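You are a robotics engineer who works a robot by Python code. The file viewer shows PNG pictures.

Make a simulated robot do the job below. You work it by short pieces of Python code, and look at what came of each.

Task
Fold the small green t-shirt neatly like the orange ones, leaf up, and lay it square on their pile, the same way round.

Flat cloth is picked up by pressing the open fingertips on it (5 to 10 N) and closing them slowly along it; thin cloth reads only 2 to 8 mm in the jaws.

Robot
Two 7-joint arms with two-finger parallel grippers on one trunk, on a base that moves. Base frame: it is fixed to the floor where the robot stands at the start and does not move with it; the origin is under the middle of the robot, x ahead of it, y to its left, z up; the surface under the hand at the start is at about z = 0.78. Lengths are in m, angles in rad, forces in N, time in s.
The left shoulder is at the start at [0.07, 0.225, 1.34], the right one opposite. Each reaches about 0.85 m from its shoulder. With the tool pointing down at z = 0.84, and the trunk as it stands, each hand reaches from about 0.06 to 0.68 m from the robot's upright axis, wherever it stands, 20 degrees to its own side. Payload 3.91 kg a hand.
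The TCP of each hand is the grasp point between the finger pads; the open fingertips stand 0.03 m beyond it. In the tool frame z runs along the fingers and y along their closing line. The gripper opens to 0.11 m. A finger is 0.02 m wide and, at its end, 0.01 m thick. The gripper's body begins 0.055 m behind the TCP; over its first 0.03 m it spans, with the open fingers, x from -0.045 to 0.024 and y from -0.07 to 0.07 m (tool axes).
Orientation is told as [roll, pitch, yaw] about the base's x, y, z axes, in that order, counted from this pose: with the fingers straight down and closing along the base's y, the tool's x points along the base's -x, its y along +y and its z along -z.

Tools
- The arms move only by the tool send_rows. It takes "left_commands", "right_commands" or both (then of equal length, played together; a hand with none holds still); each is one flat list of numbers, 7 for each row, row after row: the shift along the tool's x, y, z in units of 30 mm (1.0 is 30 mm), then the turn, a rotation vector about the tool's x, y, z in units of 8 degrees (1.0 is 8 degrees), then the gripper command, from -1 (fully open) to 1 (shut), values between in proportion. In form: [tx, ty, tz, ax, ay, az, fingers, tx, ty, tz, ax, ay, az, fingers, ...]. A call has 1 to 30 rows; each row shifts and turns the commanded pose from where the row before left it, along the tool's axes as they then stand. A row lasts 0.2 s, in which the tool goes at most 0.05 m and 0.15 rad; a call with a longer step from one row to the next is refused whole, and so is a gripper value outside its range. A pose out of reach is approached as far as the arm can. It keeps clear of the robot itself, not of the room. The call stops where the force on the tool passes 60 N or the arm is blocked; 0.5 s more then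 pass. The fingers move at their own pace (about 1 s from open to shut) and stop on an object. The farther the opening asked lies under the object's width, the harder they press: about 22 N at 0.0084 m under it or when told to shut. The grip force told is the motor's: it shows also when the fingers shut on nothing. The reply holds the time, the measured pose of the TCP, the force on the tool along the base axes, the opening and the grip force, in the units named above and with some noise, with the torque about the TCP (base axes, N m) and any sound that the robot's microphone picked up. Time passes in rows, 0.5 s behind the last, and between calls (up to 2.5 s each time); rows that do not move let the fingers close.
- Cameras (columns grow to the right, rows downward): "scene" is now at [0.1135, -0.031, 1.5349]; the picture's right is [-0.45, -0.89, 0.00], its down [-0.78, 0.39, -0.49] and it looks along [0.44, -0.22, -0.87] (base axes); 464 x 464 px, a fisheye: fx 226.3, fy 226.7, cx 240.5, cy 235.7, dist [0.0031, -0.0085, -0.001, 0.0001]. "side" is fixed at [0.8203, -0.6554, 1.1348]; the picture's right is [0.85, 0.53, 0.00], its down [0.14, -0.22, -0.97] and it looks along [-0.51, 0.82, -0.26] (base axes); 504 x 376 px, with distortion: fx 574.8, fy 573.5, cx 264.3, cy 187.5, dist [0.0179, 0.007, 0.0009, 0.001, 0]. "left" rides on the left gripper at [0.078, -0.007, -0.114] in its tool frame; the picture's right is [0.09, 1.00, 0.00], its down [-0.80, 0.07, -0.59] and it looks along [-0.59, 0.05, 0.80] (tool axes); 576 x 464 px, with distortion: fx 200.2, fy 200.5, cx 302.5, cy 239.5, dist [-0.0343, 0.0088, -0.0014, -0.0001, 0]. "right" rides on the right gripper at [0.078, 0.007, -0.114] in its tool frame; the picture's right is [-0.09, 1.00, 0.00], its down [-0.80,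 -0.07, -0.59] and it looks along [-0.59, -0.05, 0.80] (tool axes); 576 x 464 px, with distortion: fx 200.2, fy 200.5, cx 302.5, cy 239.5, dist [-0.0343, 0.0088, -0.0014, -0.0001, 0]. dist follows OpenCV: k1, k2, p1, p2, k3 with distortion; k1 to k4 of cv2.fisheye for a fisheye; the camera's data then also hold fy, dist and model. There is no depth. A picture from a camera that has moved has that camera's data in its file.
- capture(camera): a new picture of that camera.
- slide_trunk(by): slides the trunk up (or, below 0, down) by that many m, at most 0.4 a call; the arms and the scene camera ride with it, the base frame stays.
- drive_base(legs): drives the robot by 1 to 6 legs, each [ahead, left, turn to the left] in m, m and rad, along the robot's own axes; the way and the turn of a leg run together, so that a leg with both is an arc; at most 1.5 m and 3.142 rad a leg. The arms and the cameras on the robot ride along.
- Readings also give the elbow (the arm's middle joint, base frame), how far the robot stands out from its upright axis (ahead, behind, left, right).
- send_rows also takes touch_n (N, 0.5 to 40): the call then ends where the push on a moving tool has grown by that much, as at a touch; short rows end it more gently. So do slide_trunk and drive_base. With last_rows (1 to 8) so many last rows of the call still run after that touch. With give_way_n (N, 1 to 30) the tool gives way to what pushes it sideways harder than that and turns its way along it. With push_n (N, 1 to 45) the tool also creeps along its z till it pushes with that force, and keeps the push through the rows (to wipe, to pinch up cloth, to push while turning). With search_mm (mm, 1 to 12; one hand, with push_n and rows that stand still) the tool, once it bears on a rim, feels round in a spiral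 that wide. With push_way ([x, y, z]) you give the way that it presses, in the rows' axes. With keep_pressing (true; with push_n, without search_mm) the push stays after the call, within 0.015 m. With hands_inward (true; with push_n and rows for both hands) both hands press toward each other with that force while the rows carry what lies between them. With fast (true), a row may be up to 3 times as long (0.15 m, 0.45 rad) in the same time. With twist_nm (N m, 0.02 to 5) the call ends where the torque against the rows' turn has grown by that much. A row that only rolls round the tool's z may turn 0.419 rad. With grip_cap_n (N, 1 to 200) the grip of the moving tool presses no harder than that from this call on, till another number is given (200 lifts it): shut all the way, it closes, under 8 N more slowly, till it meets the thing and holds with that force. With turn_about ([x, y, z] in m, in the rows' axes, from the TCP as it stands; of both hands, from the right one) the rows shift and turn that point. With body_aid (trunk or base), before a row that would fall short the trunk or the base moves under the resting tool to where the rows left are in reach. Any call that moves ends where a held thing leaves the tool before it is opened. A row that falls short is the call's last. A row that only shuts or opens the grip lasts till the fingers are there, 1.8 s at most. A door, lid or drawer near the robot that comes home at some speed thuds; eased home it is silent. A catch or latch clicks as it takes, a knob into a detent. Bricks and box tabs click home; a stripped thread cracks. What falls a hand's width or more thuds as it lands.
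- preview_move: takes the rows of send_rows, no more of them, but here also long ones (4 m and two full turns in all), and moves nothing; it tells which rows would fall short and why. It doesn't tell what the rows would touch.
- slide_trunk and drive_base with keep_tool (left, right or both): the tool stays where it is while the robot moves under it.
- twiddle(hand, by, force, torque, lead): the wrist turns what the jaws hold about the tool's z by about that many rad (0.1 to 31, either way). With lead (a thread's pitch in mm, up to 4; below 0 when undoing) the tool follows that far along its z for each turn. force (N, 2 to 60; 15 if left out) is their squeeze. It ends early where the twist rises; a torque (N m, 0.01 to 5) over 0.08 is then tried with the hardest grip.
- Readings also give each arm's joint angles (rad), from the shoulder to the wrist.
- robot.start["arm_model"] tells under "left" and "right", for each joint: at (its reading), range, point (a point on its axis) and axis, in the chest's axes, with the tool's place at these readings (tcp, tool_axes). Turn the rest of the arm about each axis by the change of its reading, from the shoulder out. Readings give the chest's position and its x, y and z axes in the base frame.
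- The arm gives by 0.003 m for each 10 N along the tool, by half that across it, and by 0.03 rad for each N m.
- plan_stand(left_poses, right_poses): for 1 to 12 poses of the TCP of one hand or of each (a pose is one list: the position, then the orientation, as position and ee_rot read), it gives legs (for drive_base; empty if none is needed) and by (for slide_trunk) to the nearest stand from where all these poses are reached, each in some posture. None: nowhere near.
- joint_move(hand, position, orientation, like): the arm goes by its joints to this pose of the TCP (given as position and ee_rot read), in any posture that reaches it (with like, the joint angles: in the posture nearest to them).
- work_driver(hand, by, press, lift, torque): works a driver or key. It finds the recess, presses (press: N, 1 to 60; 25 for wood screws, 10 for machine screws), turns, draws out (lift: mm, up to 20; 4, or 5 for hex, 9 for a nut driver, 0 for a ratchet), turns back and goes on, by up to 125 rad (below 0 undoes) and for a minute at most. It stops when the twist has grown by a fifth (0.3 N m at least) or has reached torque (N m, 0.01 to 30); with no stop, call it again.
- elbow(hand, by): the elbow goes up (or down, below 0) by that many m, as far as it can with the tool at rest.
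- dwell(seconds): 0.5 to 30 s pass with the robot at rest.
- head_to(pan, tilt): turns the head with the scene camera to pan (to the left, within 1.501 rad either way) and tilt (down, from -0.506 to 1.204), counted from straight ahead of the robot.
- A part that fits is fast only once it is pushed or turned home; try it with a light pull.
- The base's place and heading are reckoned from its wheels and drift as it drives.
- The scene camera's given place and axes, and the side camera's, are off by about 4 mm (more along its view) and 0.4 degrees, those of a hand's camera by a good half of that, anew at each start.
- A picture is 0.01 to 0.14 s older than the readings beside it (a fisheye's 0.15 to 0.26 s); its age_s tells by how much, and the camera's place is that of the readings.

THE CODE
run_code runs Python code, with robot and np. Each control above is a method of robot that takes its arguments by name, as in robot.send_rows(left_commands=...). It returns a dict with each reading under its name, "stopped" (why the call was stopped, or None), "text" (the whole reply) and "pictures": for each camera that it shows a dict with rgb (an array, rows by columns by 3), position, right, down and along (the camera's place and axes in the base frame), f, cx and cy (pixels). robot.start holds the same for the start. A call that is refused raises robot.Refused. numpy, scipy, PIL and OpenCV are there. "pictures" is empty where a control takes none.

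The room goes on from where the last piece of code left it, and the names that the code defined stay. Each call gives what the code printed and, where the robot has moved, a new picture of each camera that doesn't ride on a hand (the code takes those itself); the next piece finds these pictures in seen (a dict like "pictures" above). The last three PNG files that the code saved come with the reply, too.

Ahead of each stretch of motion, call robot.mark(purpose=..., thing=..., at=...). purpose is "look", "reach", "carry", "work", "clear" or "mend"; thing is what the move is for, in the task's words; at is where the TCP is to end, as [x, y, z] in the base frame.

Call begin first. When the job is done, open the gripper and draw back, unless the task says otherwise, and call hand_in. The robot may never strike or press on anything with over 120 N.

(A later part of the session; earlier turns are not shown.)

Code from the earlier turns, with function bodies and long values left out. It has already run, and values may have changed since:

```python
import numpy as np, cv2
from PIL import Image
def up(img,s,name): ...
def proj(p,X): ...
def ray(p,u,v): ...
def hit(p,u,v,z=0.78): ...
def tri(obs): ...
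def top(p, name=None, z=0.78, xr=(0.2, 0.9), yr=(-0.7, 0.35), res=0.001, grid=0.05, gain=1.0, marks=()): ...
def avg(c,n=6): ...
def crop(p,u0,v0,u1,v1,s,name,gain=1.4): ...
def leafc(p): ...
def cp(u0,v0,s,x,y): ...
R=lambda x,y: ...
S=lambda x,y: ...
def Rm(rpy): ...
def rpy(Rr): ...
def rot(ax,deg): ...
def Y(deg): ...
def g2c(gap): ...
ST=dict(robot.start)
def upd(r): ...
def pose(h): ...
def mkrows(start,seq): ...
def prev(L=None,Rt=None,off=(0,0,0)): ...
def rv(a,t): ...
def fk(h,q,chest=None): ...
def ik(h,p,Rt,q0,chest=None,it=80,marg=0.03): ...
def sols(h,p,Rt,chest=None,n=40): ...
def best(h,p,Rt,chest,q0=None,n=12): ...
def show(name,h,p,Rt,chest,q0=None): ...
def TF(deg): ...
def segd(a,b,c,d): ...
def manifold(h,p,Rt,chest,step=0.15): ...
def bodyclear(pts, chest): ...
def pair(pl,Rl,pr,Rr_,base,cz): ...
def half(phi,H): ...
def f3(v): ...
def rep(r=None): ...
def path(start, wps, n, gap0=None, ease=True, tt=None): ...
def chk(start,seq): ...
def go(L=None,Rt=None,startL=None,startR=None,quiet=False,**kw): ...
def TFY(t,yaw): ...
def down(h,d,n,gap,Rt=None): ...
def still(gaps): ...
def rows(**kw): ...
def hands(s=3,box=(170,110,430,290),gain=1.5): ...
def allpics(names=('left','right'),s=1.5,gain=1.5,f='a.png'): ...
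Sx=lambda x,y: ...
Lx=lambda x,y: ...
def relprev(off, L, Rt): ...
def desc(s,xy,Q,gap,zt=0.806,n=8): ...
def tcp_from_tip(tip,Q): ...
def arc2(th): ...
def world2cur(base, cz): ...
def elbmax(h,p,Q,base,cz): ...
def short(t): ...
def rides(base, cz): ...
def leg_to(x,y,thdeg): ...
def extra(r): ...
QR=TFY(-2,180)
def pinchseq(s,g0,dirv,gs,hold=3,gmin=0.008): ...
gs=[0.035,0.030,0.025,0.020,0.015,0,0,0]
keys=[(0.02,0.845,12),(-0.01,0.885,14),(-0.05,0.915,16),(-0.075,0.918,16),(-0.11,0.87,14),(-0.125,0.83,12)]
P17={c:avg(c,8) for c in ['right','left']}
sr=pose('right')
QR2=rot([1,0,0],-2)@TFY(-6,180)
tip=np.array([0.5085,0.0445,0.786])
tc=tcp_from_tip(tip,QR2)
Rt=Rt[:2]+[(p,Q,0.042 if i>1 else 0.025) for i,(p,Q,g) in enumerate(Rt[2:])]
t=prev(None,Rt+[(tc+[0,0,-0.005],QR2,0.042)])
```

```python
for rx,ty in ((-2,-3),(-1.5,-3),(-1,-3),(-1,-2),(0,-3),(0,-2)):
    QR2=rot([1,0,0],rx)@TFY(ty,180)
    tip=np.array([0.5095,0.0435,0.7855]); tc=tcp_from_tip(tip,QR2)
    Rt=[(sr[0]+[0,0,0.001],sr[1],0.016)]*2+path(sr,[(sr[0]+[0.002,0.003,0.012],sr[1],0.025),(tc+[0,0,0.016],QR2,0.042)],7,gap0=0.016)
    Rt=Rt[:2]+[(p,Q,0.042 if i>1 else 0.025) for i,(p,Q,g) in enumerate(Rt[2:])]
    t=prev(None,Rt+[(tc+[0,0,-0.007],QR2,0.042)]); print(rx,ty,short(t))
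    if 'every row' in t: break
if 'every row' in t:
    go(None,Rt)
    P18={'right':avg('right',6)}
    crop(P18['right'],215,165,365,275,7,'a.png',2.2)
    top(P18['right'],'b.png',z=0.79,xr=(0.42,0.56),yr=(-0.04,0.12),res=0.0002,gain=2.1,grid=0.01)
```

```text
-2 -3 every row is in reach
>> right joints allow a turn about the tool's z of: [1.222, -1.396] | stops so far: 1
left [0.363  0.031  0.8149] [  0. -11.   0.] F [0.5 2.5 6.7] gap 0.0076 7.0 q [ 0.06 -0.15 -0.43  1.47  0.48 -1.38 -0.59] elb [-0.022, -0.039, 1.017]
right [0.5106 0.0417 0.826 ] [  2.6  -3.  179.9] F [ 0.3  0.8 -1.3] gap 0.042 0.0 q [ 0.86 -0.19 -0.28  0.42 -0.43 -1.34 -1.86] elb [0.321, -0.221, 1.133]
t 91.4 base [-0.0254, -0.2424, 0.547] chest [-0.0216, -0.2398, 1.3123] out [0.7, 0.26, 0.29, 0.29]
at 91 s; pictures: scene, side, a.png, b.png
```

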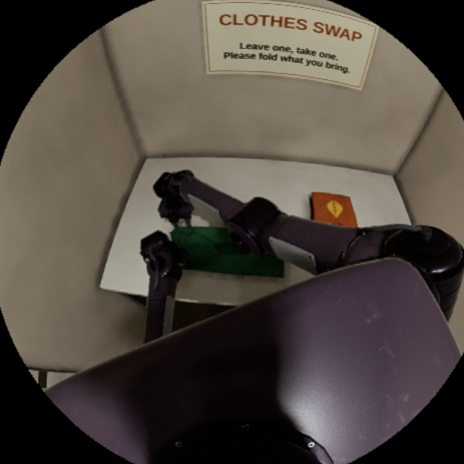

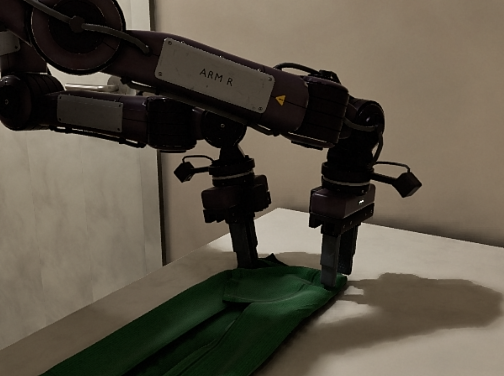

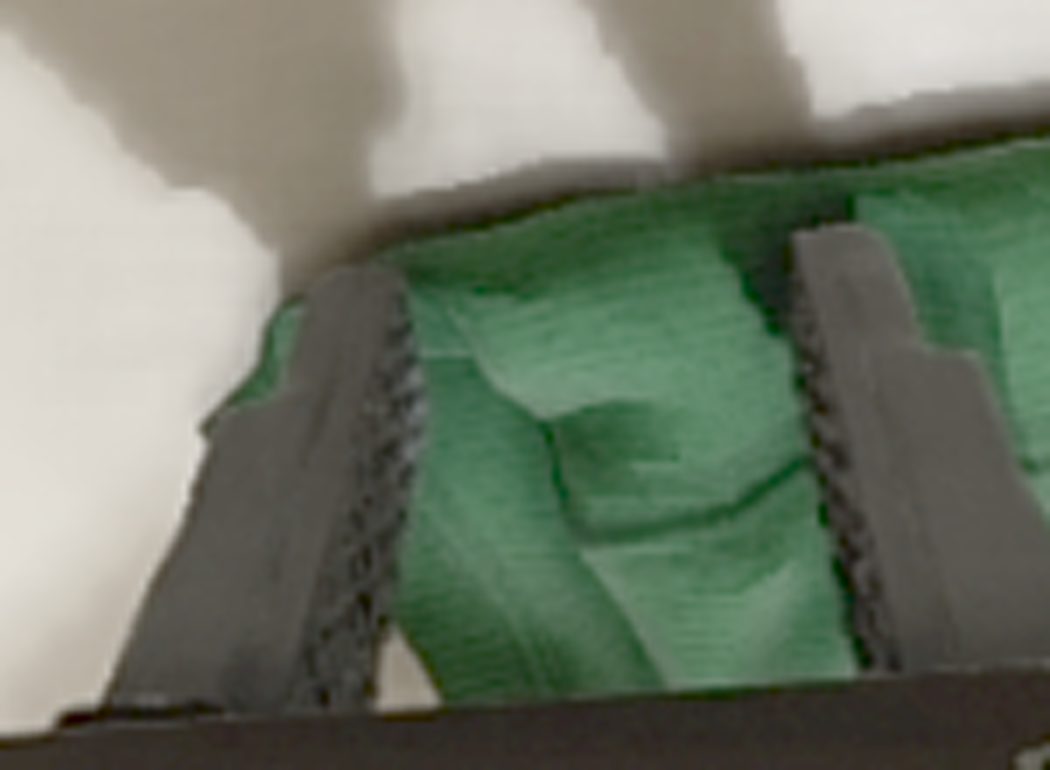

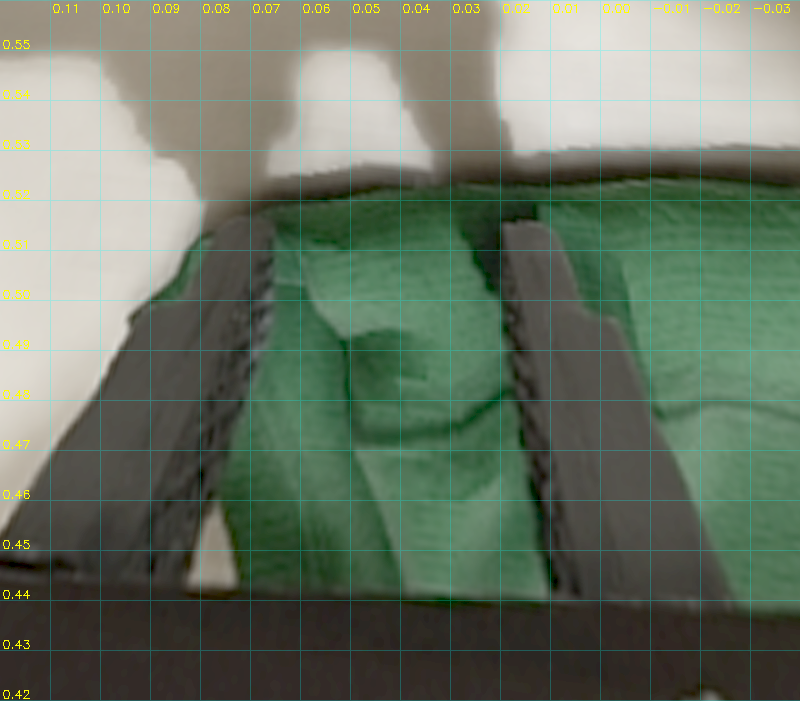

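```python
sr=pose('right')
go(None,[(np.array([0.5105,0.0425,sr[0][2]-0.003*(i+1)]),sr[1],0.042) for i in range(6)],touch_n=5)
gs=[0.037,0.032,0.027,0.022,0.017,0,0,0]
go(None,pinchseq(pose('right'),0.042,[0,-1,0],gs,gmin=0.016),push_n=8)
P18={'right':avg('right',6)}
crop(P18['right'],215,165,365,275,7,'a.png',2.2)
crop(avg('side',4),150,200,420,376,4.5,'b.png',2.0)
```

```text
>> right joints allow a turn about the tool's z of: [1.047, -1.222] | stops so far: 1 | stopped in row 6 (right hand): the force on the tool changed by as much as was asked; the commanded pose now lies on the row's line, as far along as the tool got
STOPPED stopped in row 6 (right hand): the force on the tool changed by as much as was asked; the commanded pose now lies on the row's line, as far along as the tool got
left [0.3637 0.0315 0.8156] [  0.1 -11.1  -0.1] F [1.2 1.4 1.8] gap 0.007 5.3 q [ 0.06 -0.15 -0.43  1.47  0.48 -1.38 -0.59] elb [-0.021, -0.039, 1.017]
right [0.5109 0.0428 0.8151] [  2.6  -3.  179.9] F [-0.5  0.   0.1] gap 0.042 0.0 q [ 0.91 -0.21 -0.28  0.3  -0.37 -1.27 -1.9 ] elb [0.324, -0.212, 1.145]
t 93.1 base [-0.0254, -0.2424, 0.547] chest [-0.0214, -0.24, 1.3121] out [0.7, 0.26, 0.29, 0.29]
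>> right joints allow a turn about the tool's z of: [1.396, -1.222] | stops so far: 1
left [0.3633 0.0312 0.8154] [  0.1 -11.1  -0.1] F [0.7 1.3 2.3] gap 0.007 5.6 q [ 0.07 -0.15 -0.43  1.47  0.48 -1.38 -0.59] elb [-0.021, -0.039, 1.017]
right [0.5114 0.0313 0.8138] [  2.4  -2.7 179.9] F [1.8 2.1 8.2] gap 0.0039 22.3 q [ 0.83 -0.17 -0.29  0.43 -0.45 -1.31 -1.84] elb [0.321, -0.228, 1.127]
t 96.7 base [-0.0254, -0.2424, 0.547] chest [-0.0222, -0.2404, 1.3123] out [0.7, 0.26, 0.29, 0.29]
at 97 s; pictures: scene, side, a.png, b.png
```

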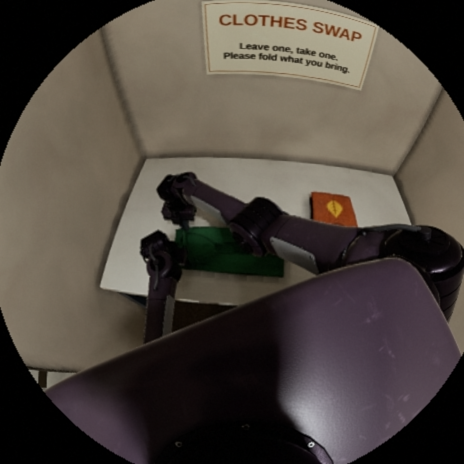

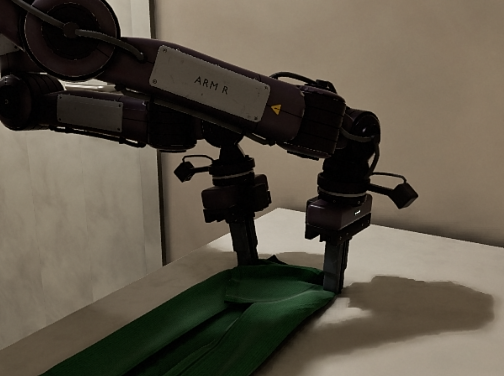

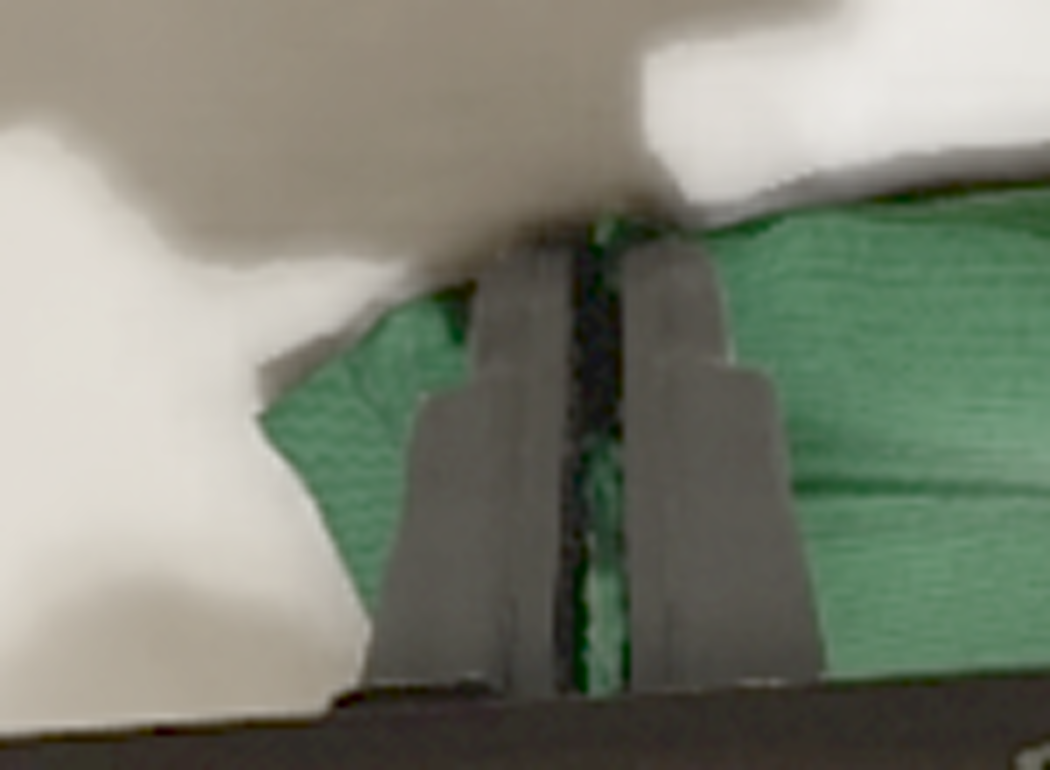

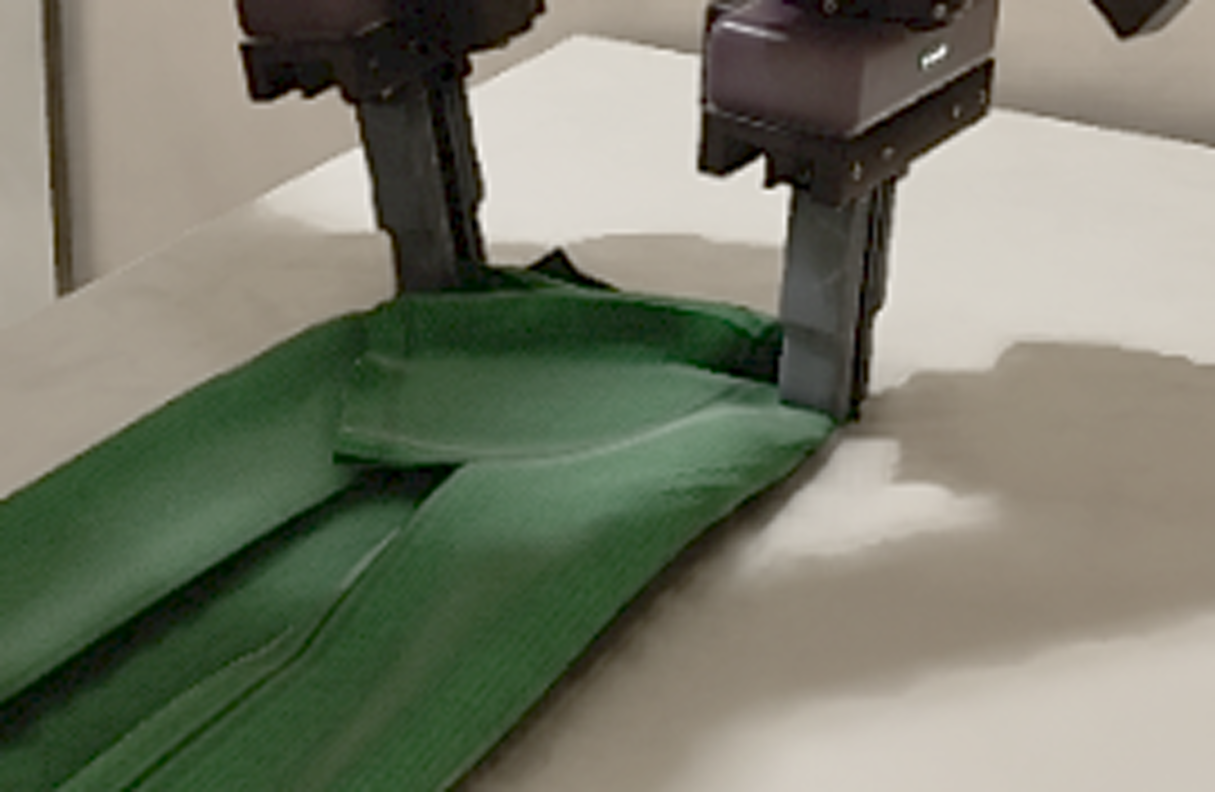

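```python
robot.mark(purpose='work',thing='green t-shirt',at=[0.362,-0.28,0.835])
sl=pose('left'); sr=pose('right')
keys=[(0.02,0.816,12),(-0.01,0.858,14),(-0.045,0.888,16),(-0.07,0.893,16)]
QR=TFY(-2,180)
L=path(sl,[(tcp_from_tip([0.368,y,z],TFY(t,0)),TFY(t,0),0) for y,z,t in keys],16)
Rt=path(sr,[(tcp_from_tip([0.511,y,z+0.003],QR),QR,0) for y,z,t in keys],16)
t=prev(L,Rt); print(t)
if 'every row' in t:
    go(L,Rt)
    P19={c:avg(c,3) for c in ['scene','side','left','right']}
    crop(P19['side'],0,120,420,376,3,'a.png',2.0)
    Image.fromarray(np.hstack([crop(P19[c],0,0,576,300,1.6,None,1.8) for c in ('left','right')])).save('b.png')
    top(P19['scene'],'c.png',z=0.79,xr=(0.22,0.78),yr=(-0.70,0.2),res=0.0008,gain=1.8)
```

```text
every row is in reach
>> left joints allow a turn about the tool's z of: [3.665, -1.571] | right joints allow a turn about the tool's z of: [2.094, -0.873] | stops so far: 1
left [ 0.3604 -0.07    0.9214] [  0.  -16.    0.2] F [2.3 1.3 0.4] gap 0.0067 4.6 q [ 0.16  0.   -0.89  1.77  0.66 -1.61 -0.3 ] elb [-0.022, 0.005, 1.015]
right [ 0.5119 -0.0722  0.9205] [   0.2   -2.3 -180. ] F [-1.5 -1.1 -2.1] gap 0.0039 22.5 q [ 0.39 -0.13 -0.05  1.41 -0.29 -1.85 -2.22] elb [0.245, -0.295, 1.042]
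t 100.9 base [-0.0254, -0.2424, 0.547] chest [-0.0212, -0.2405, 1.3117] out [0.64, 0.26, 0.29, 0.29]
at 101 s; pictures: scene, side, a.png, b.png, c.png
```

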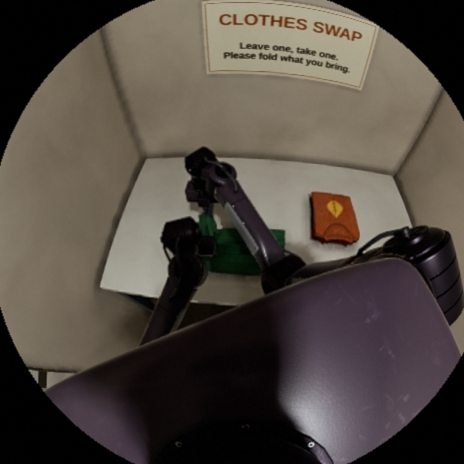

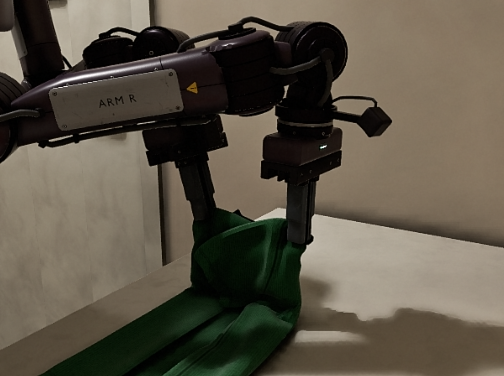

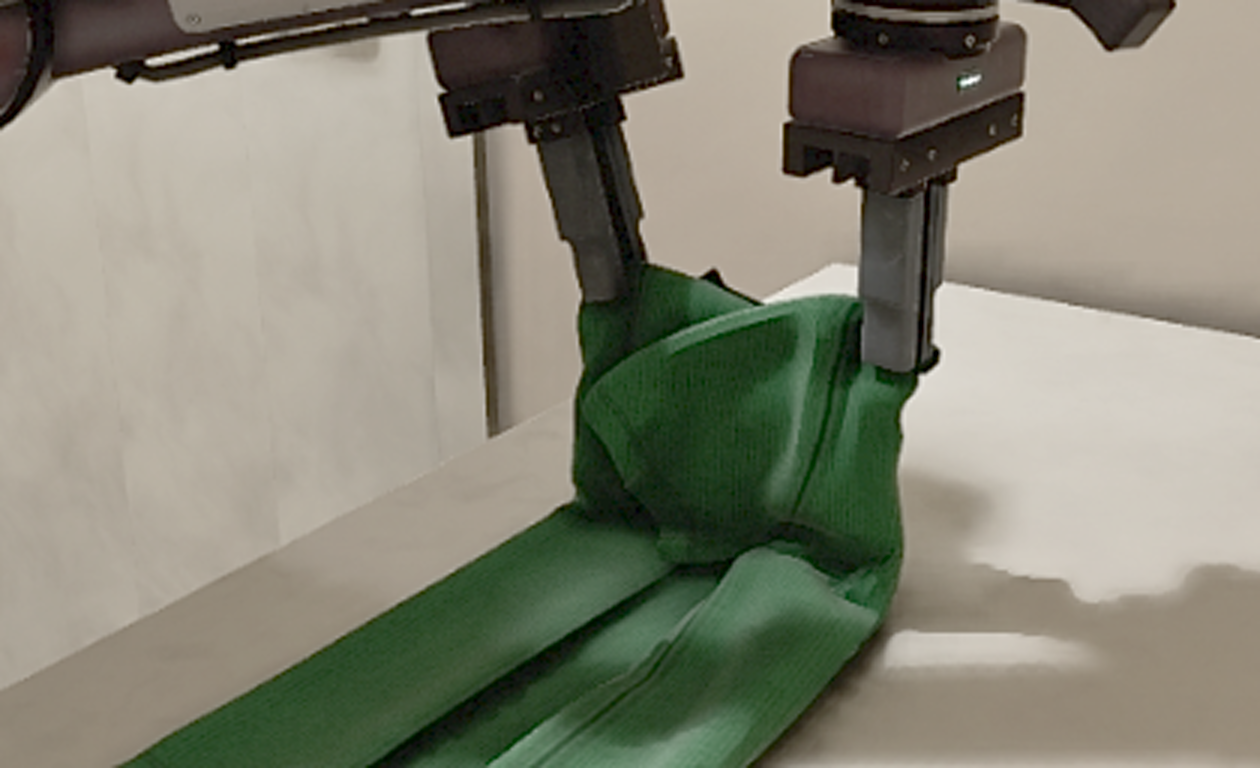

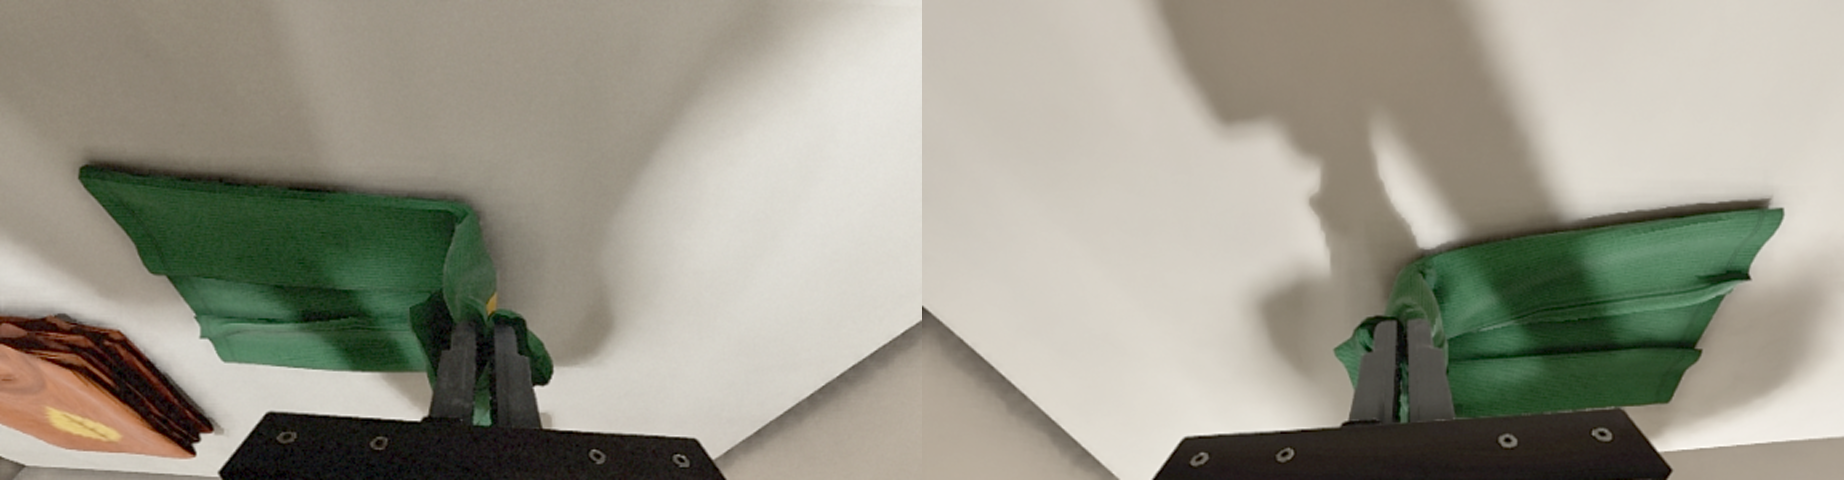

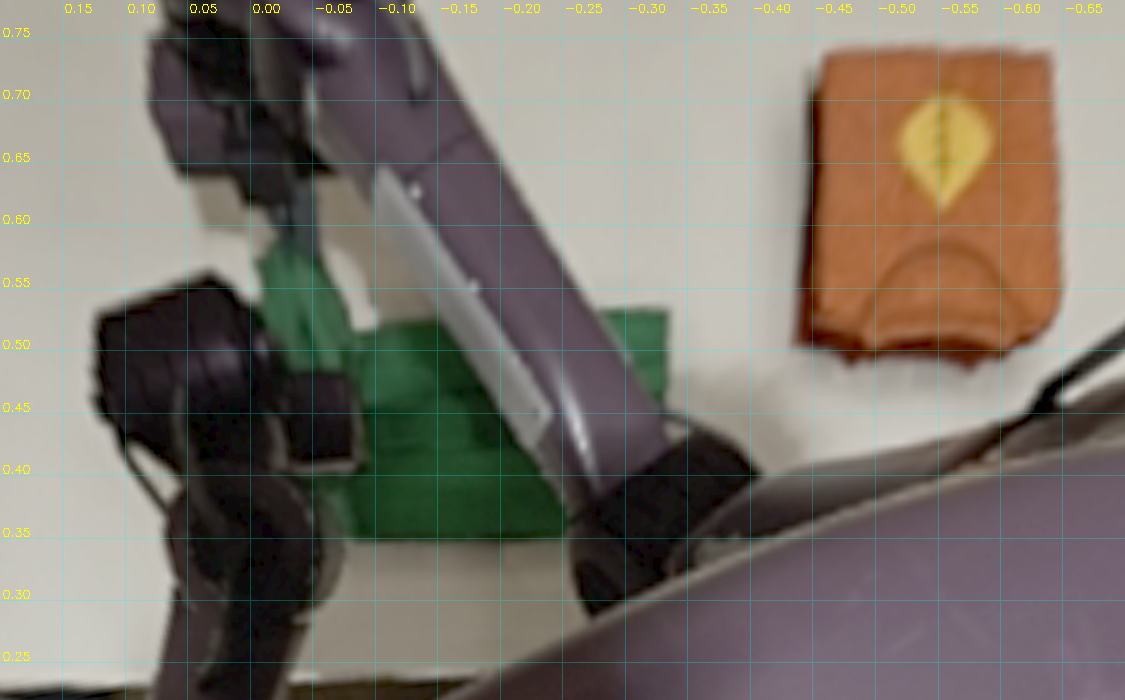

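```python
bx,by,bt=ST['robot x, y, heading']
for dy in (-0.15,-0.17,-0.19):
    off=[0,dy,0]
    keys=[(-0.07+dy,0.921,16),(-0.265,0.87,13),(-0.277,0.842,11),(-0.32,0.84,11),(-0.32,0.815,11),(-0.30,0.815,11)]
    print(dy,short(prev([([0.362,y,z],TFY(tl,0),0) for y,z,tl in keys],[([0.52,y,z],TFY(-3,180),0) for y,z,tl in keys],off=off)),
      f3(pair([0.362,-0.32,0.815],TFY(11,0),[0.52,-0.32,0.815],TFY(-3,180),(bx,by+dy,np.degrees(bt)),1.312)))
```

```text
-0.15 every row is in reach  0.044
-0.17 every row is in reach  0.055
-0.19 every row is in reach  0.070
at 101 s; pictures: scene, side
```

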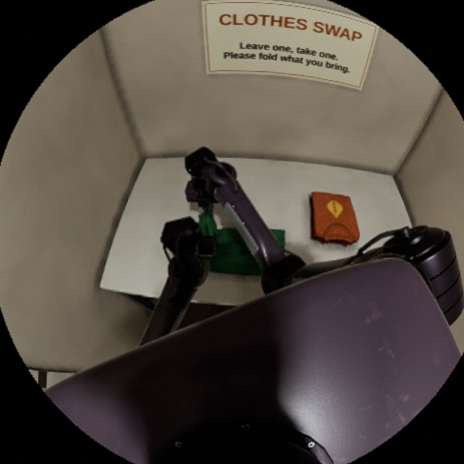

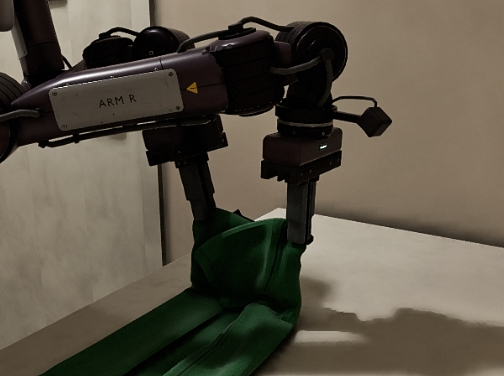

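```python
robot.mark(purpose='work',thing='green t-shirt',at=[0.366,-0.278,0.84])
lg=leg_to(bx+0.004,by-0.16,np.degrees(bt)); lg[2]=0.0; print(lg)
r=robot.drive_base(legs=[lg]); extra(r); rep(r)
P20={c:avg(c,3) for c in ['scene','side','left','right']}
crop(P20['side'],0,120,420,376,3,'a.png',2.0)
Image.fromarray(np.hstack([crop(P20[c],0,0,576,300,1.6,None,1.8) for c in ('left','right')])).save('b.png')
Image.fromarray(np.hstack([top(P20[c],z=0.788,xr=(0.30,0.58),yr=(-0.40,-0.08),res=0.0004,gain=1.9,grid=0.02) for c in ('left','right')])).save('c.png')
```

```text
[-0.07980401415746476, -0.13873470843431776, 0.0]
>> ['stops so far: 1']
left [ 0.3642 -0.2298  0.9212] [ -0.1 -16.    0.1] F [1.5 0.6 1.1] gap 0.0067 4.8 q [ 0.16  0.   -0.89  1.77  0.66 -1.61 -0.3 ] elb [-0.018, -0.155, 1.015]
right [ 0.5155 -0.2322  0.92  ] [  0.2  -2.3 180. ] F [-0.6 -0.9 -1.5] gap 0.0039 22.3 q [ 0.39 -0.13 -0.05  1.42 -0.29 -1.85 -2.22] elb [0.249, -0.455, 1.042]
t 103.3 base [-0.023, -0.402, 0.549] chest [-0.0171, -0.4, 1.3117] out [0.64, 0.26, 0.29, 0.29]
at 103 s; pictures: scene, side, a.png, b.png, c.png
```

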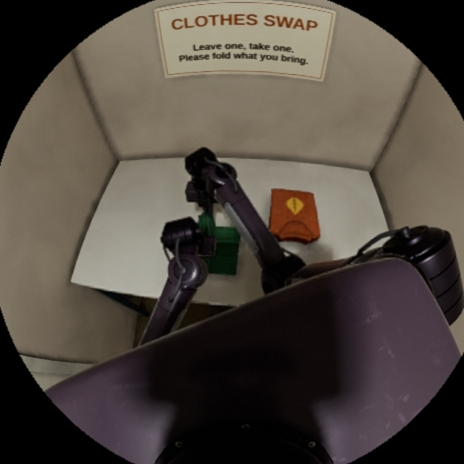

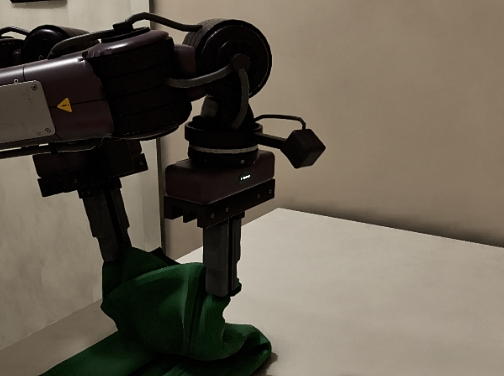

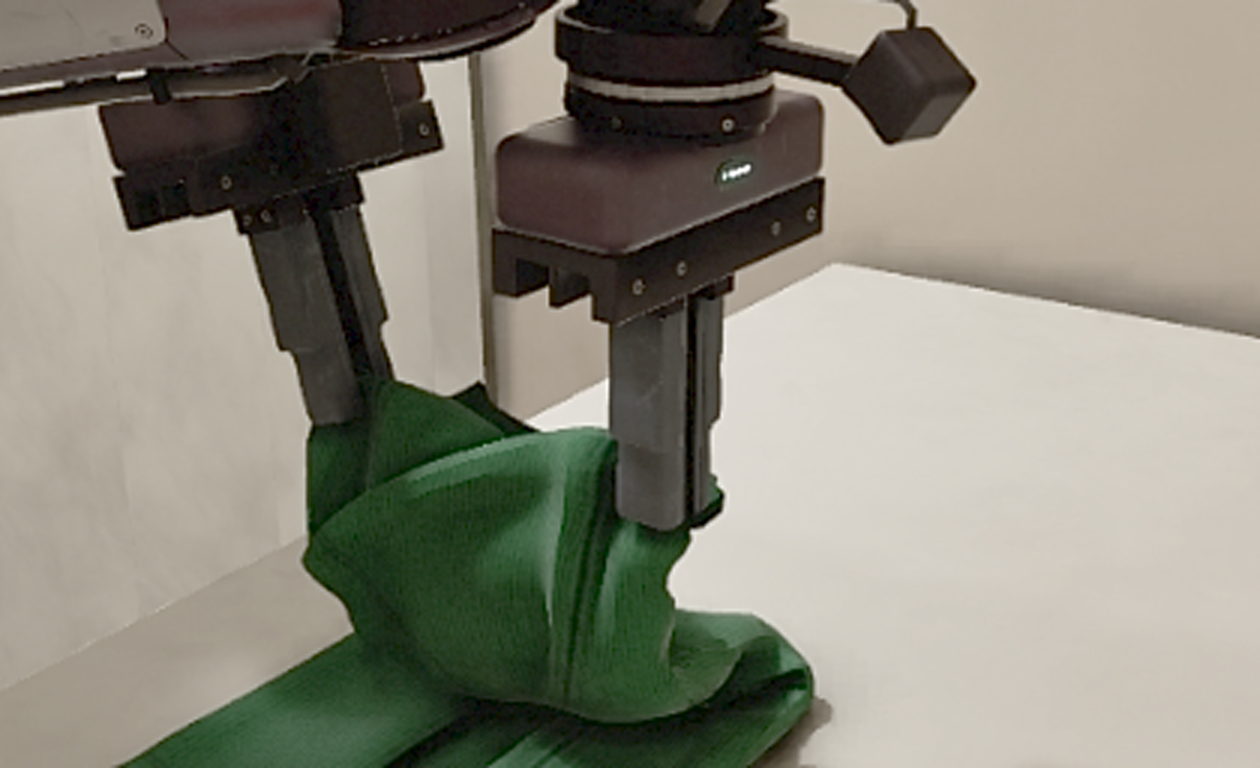

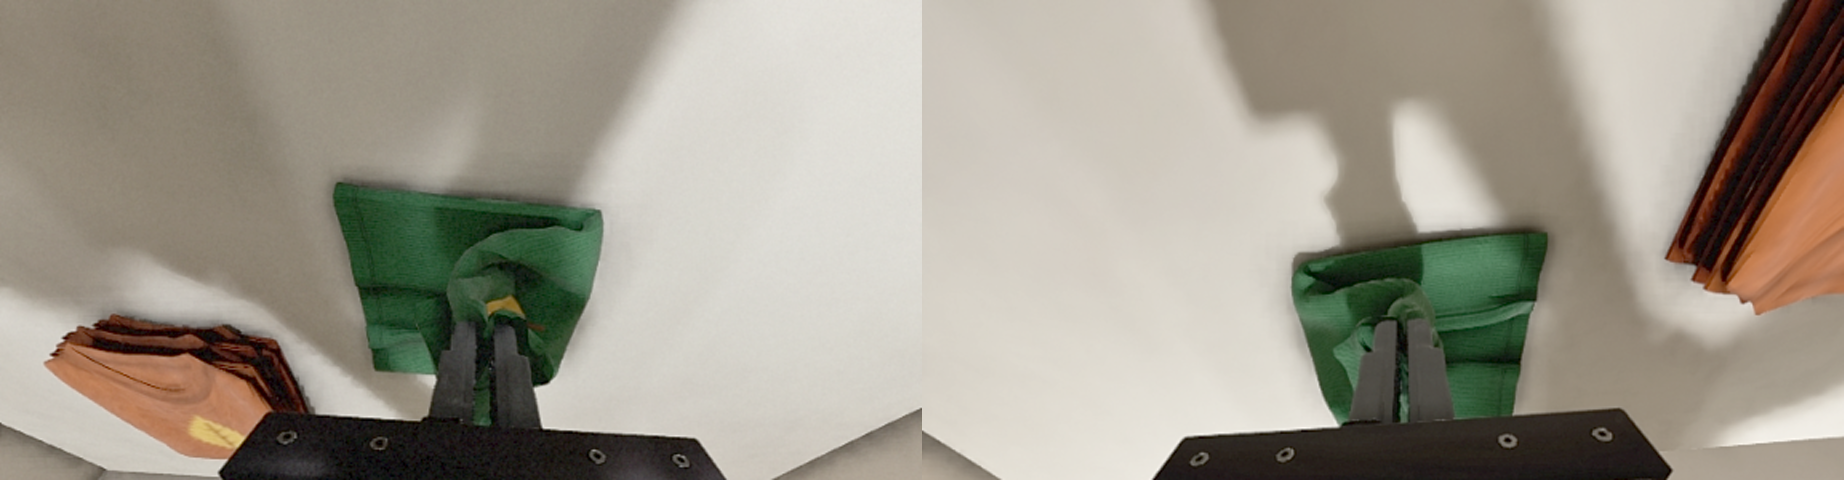

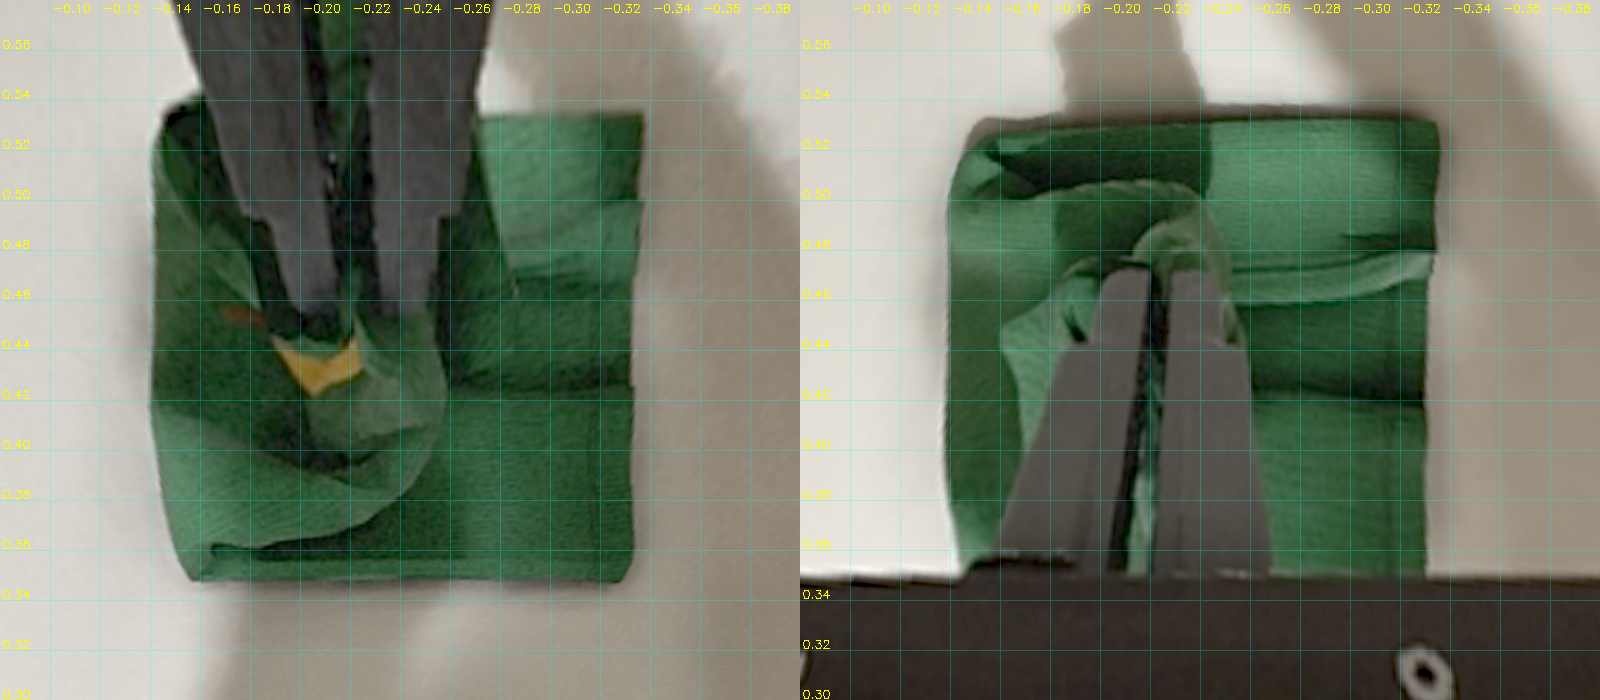

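```python
sl=pose('left'); sr=pose('right')
keys=[(-0.262,0.866,14),(-0.284,0.832,12)]
L=path(sl,[(tcp_from_tip([0.3715,y,z],TFY(t,0)),TFY(t,0),0) for y,z,t in keys],10)
Rt=path(sr,[(tcp_from_tip([0.5155,y-0.002,z],QR),QR,0) for y,z,t in keys],10)
t=prev(L,Rt); print(t)
if 'every row' in t:
    go(L,Rt)
    P21={c:avg(c,3) for c in ['scene','side','left','right']}
    crop(P21['side'],0,180,360,376,3.4,'a.png',2.0)
    Image.fromarray(np.vstack([crop(P21[c],100,60,500,280,2.8,None,1.9) for c in ('left','right')])).save('b.png')
    Image.fromarray(np.hstack([top(P21[c],z=0.788,xr=(0.30,0.58),yr=(-0.40,-0.08),res=0.0004,gain=1.9,grid=0.02) for c in ('left','right')])).save('c.png')
```

```text
every row is in reach
>> left joints allow a turn about the tool's z of: [3.84, -0.175] | right joints allow a turn about the tool's z of: [2.269, -1.571] | stops so far: 1
left [ 0.3654 -0.2846  0.861 ] [ -0.2 -12.1   0.2] F [1.6 0.9 0.4] gap 0.0067 4.5 q [ 0.12 -0.11 -0.95  1.55  0.64 -1.5  -0.24] elb [-0.01, -0.19, 1.017]
right [ 0.5155 -0.2857  0.8625] [   0.2   -1.9 -180. ] F [-0.5 -0.6 -2. ] gap 0.0039 22.1 q [ 0.26 -0.07  0.02  1.44 -0.34 -1.73 -2.26] elb [0.229, -0.4909, 1.025]
t 106.3 base [-0.023, -0.4021, 0.549] chest [-0.0172, -0.4009, 1.3117] out [0.61, 0.26, 0.28, 0.28]
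at 107 s; pictures: scene, side, a.png, b.png, c.png
```

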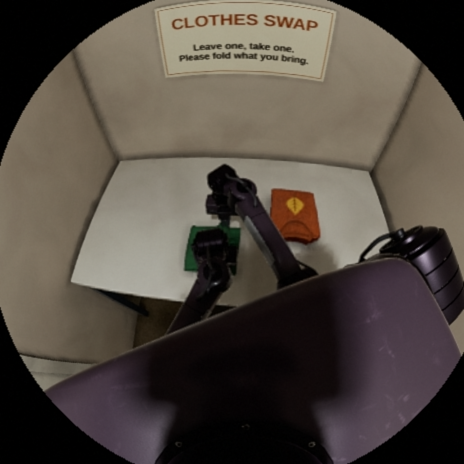

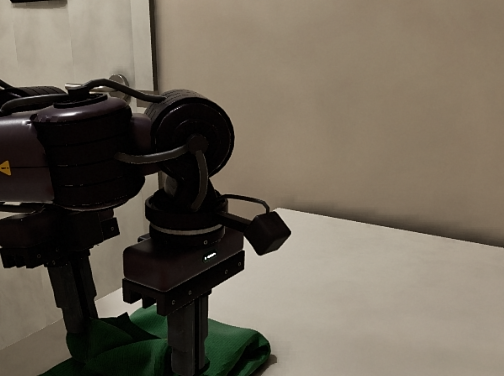

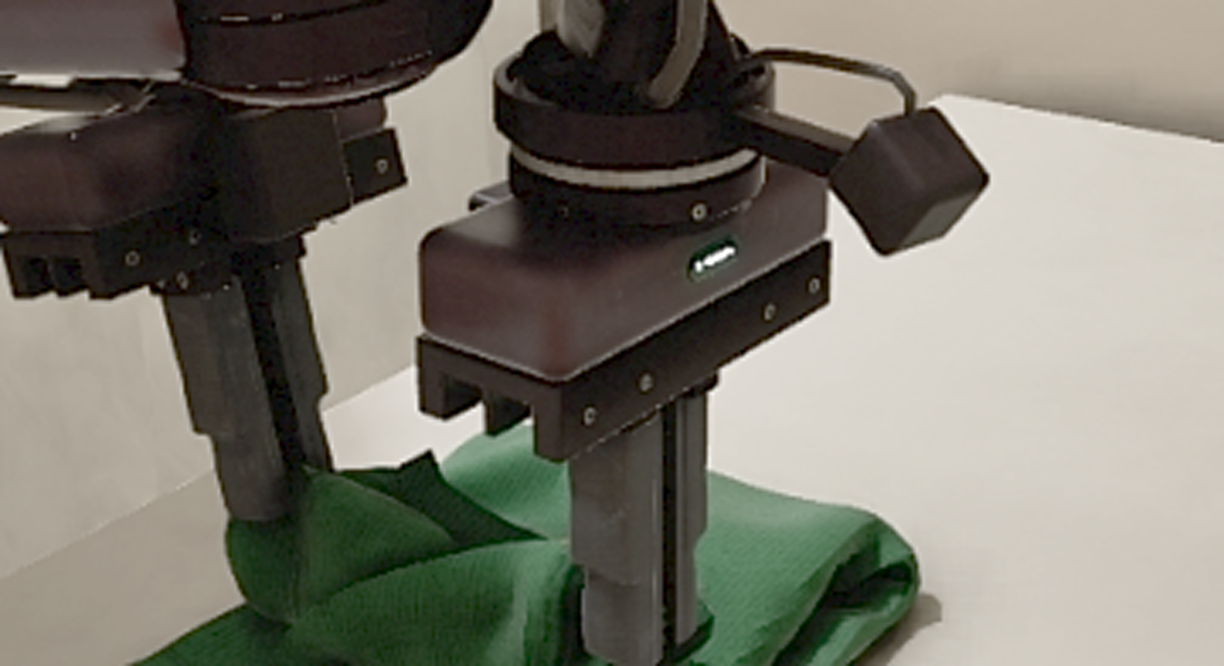

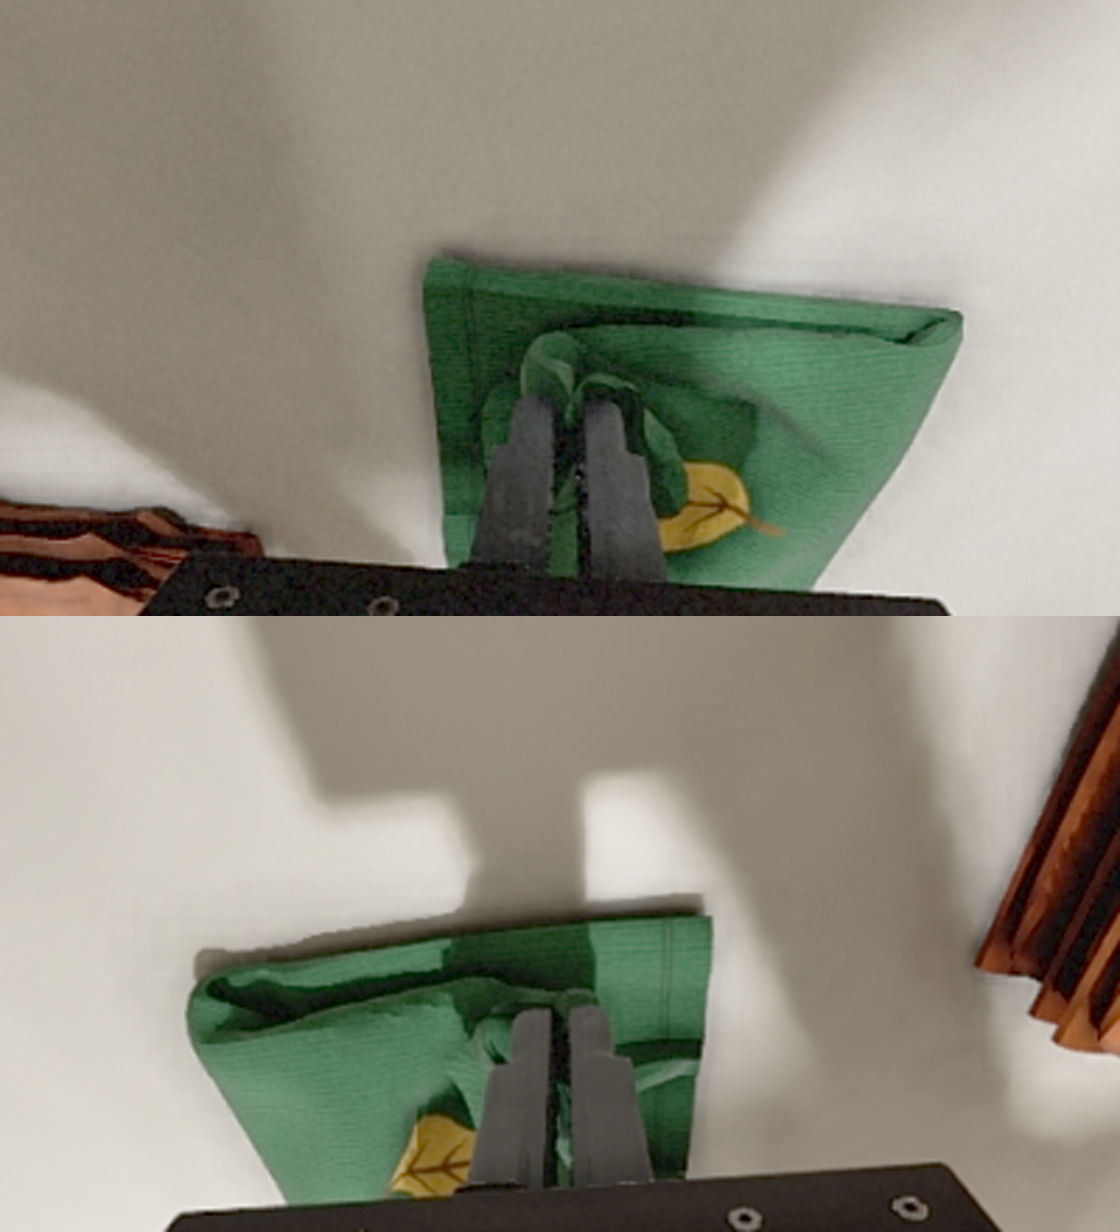

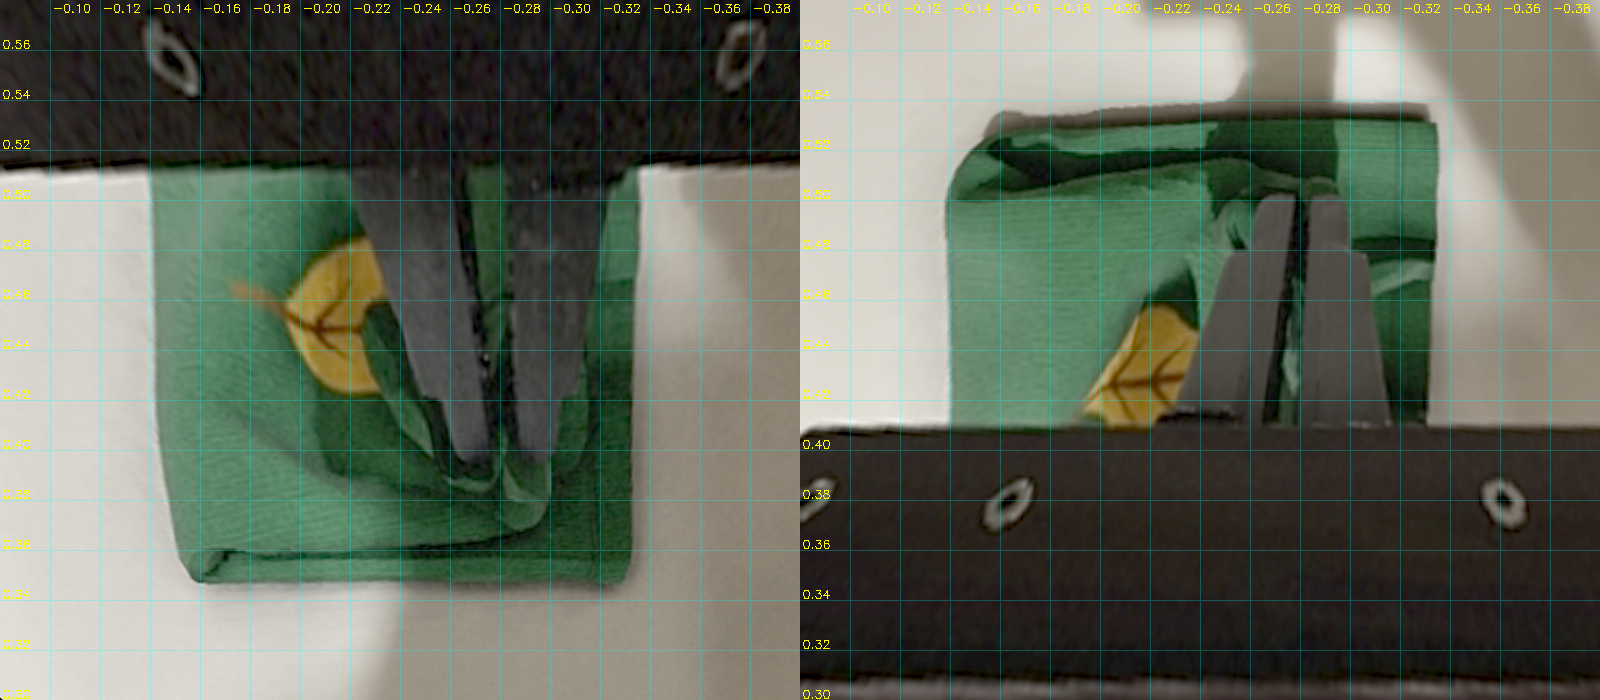

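```python
sl=pose('left'); sr=pose('right')
QL=TFY(11,0)
def tl_(y,z,x=0.370): return tcp_from_tip([x,y,z],QL)
def tr_(y,z,x=0.517): return tcp_from_tip([x,y,z],QR)
L1=path(sl,[(tl_(-0.303,0.811),QL,0)],5); R1=path(sr,[(tr_(-0.304,0.811),QR,0)],5)
L2=[(L1[-1][0],QL,0.026)]*3; R2=[(R1[-1][0],QR,0.026)]*3
L3=path(L1[-1][:2],[(tl_(-0.325,0.806),QL,0.026),(tl_(-0.348,0.802),QL,0.026),(tl_(-0.352,0.835),QL,0.026)],14,tt=[0,1,2,3.2])
R3=path(R1[-1][:2],[(tr_(-0.326,0.806),QR,0.026),(tr_(-0.349,0.802),QR,0.026),(tr_(-0.353,0.835),QR,0.026)],14,tt=[0,1,2,3.2])
t=prev(L1+L2+L3,R1+R2+R3); print(t)
if 'every row' in t:
    go(L1,R1,quiet=True)
    robot.mark(purpose='clear',thing='green t-shirt',at=list(L3[-1][0]))
    go(L2+L3,R2+R3,startL=L1[-1][:2],startR=R1[-1][:2])
    P22={c:avg(c,4) for c in ['scene','side','left','right']}
    crop(P22['scene'],160,150,340,300,6,'a.png',1.9)
    Image.fromarray(np.vstack([crop(P22[c],100,60,500,280,2.8,None,1.9) for c in ('left','right')])).save('b.png')
    Image.fromarray(np.hstack([top(P22[c],z=0.792,xr=(0.30,0.58),yr=(-0.42,-0.10),res=0.0004,gain=1.9,grid=0.02) for c in ('left','right')])).save('c.png')
```

```text
every row is in reach
>> left joints allow a turn about the tool's z of: [5.76, 0.0] | right joints allow a turn about the tool's z of: [2.618, -1.571] | stops so far: 1
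>> left joints allow a turn about the tool's z of: [3.316, 0.0] | right joints allow a turn about the tool's z of: [2.269, -1.222] | stops so far: 1
left [ 0.3637 -0.3519  0.8646] [  0.4 -10.9  -0.4] F [0.3 1.  0.1] gap 0.0258 0.0 q [ 0.58 -0.17 -1.11  1.26 -1.39 -1.23  1.96] elb [0.101, -0.143, 1.069]
right [ 0.5185 -0.3537  0.8645] [  -0.4   -2.2 -179.9] F [ 0.3 -1.1 -1.7] gap 0.0258 0.0 q [ 0.16 -0.07  0.19  1.58 -0.43 -1.77 -2.35] elb [0.205, -0.507, 1.017]
t 115.0 base [-0.023, -0.4021, 0.549] chest [-0.0168, -0.4011, 1.3118] out [0.58, 0.26, 0.29, 0.31]
at 116 s; pictures: scene, side, a.png, b.png, c.png
```

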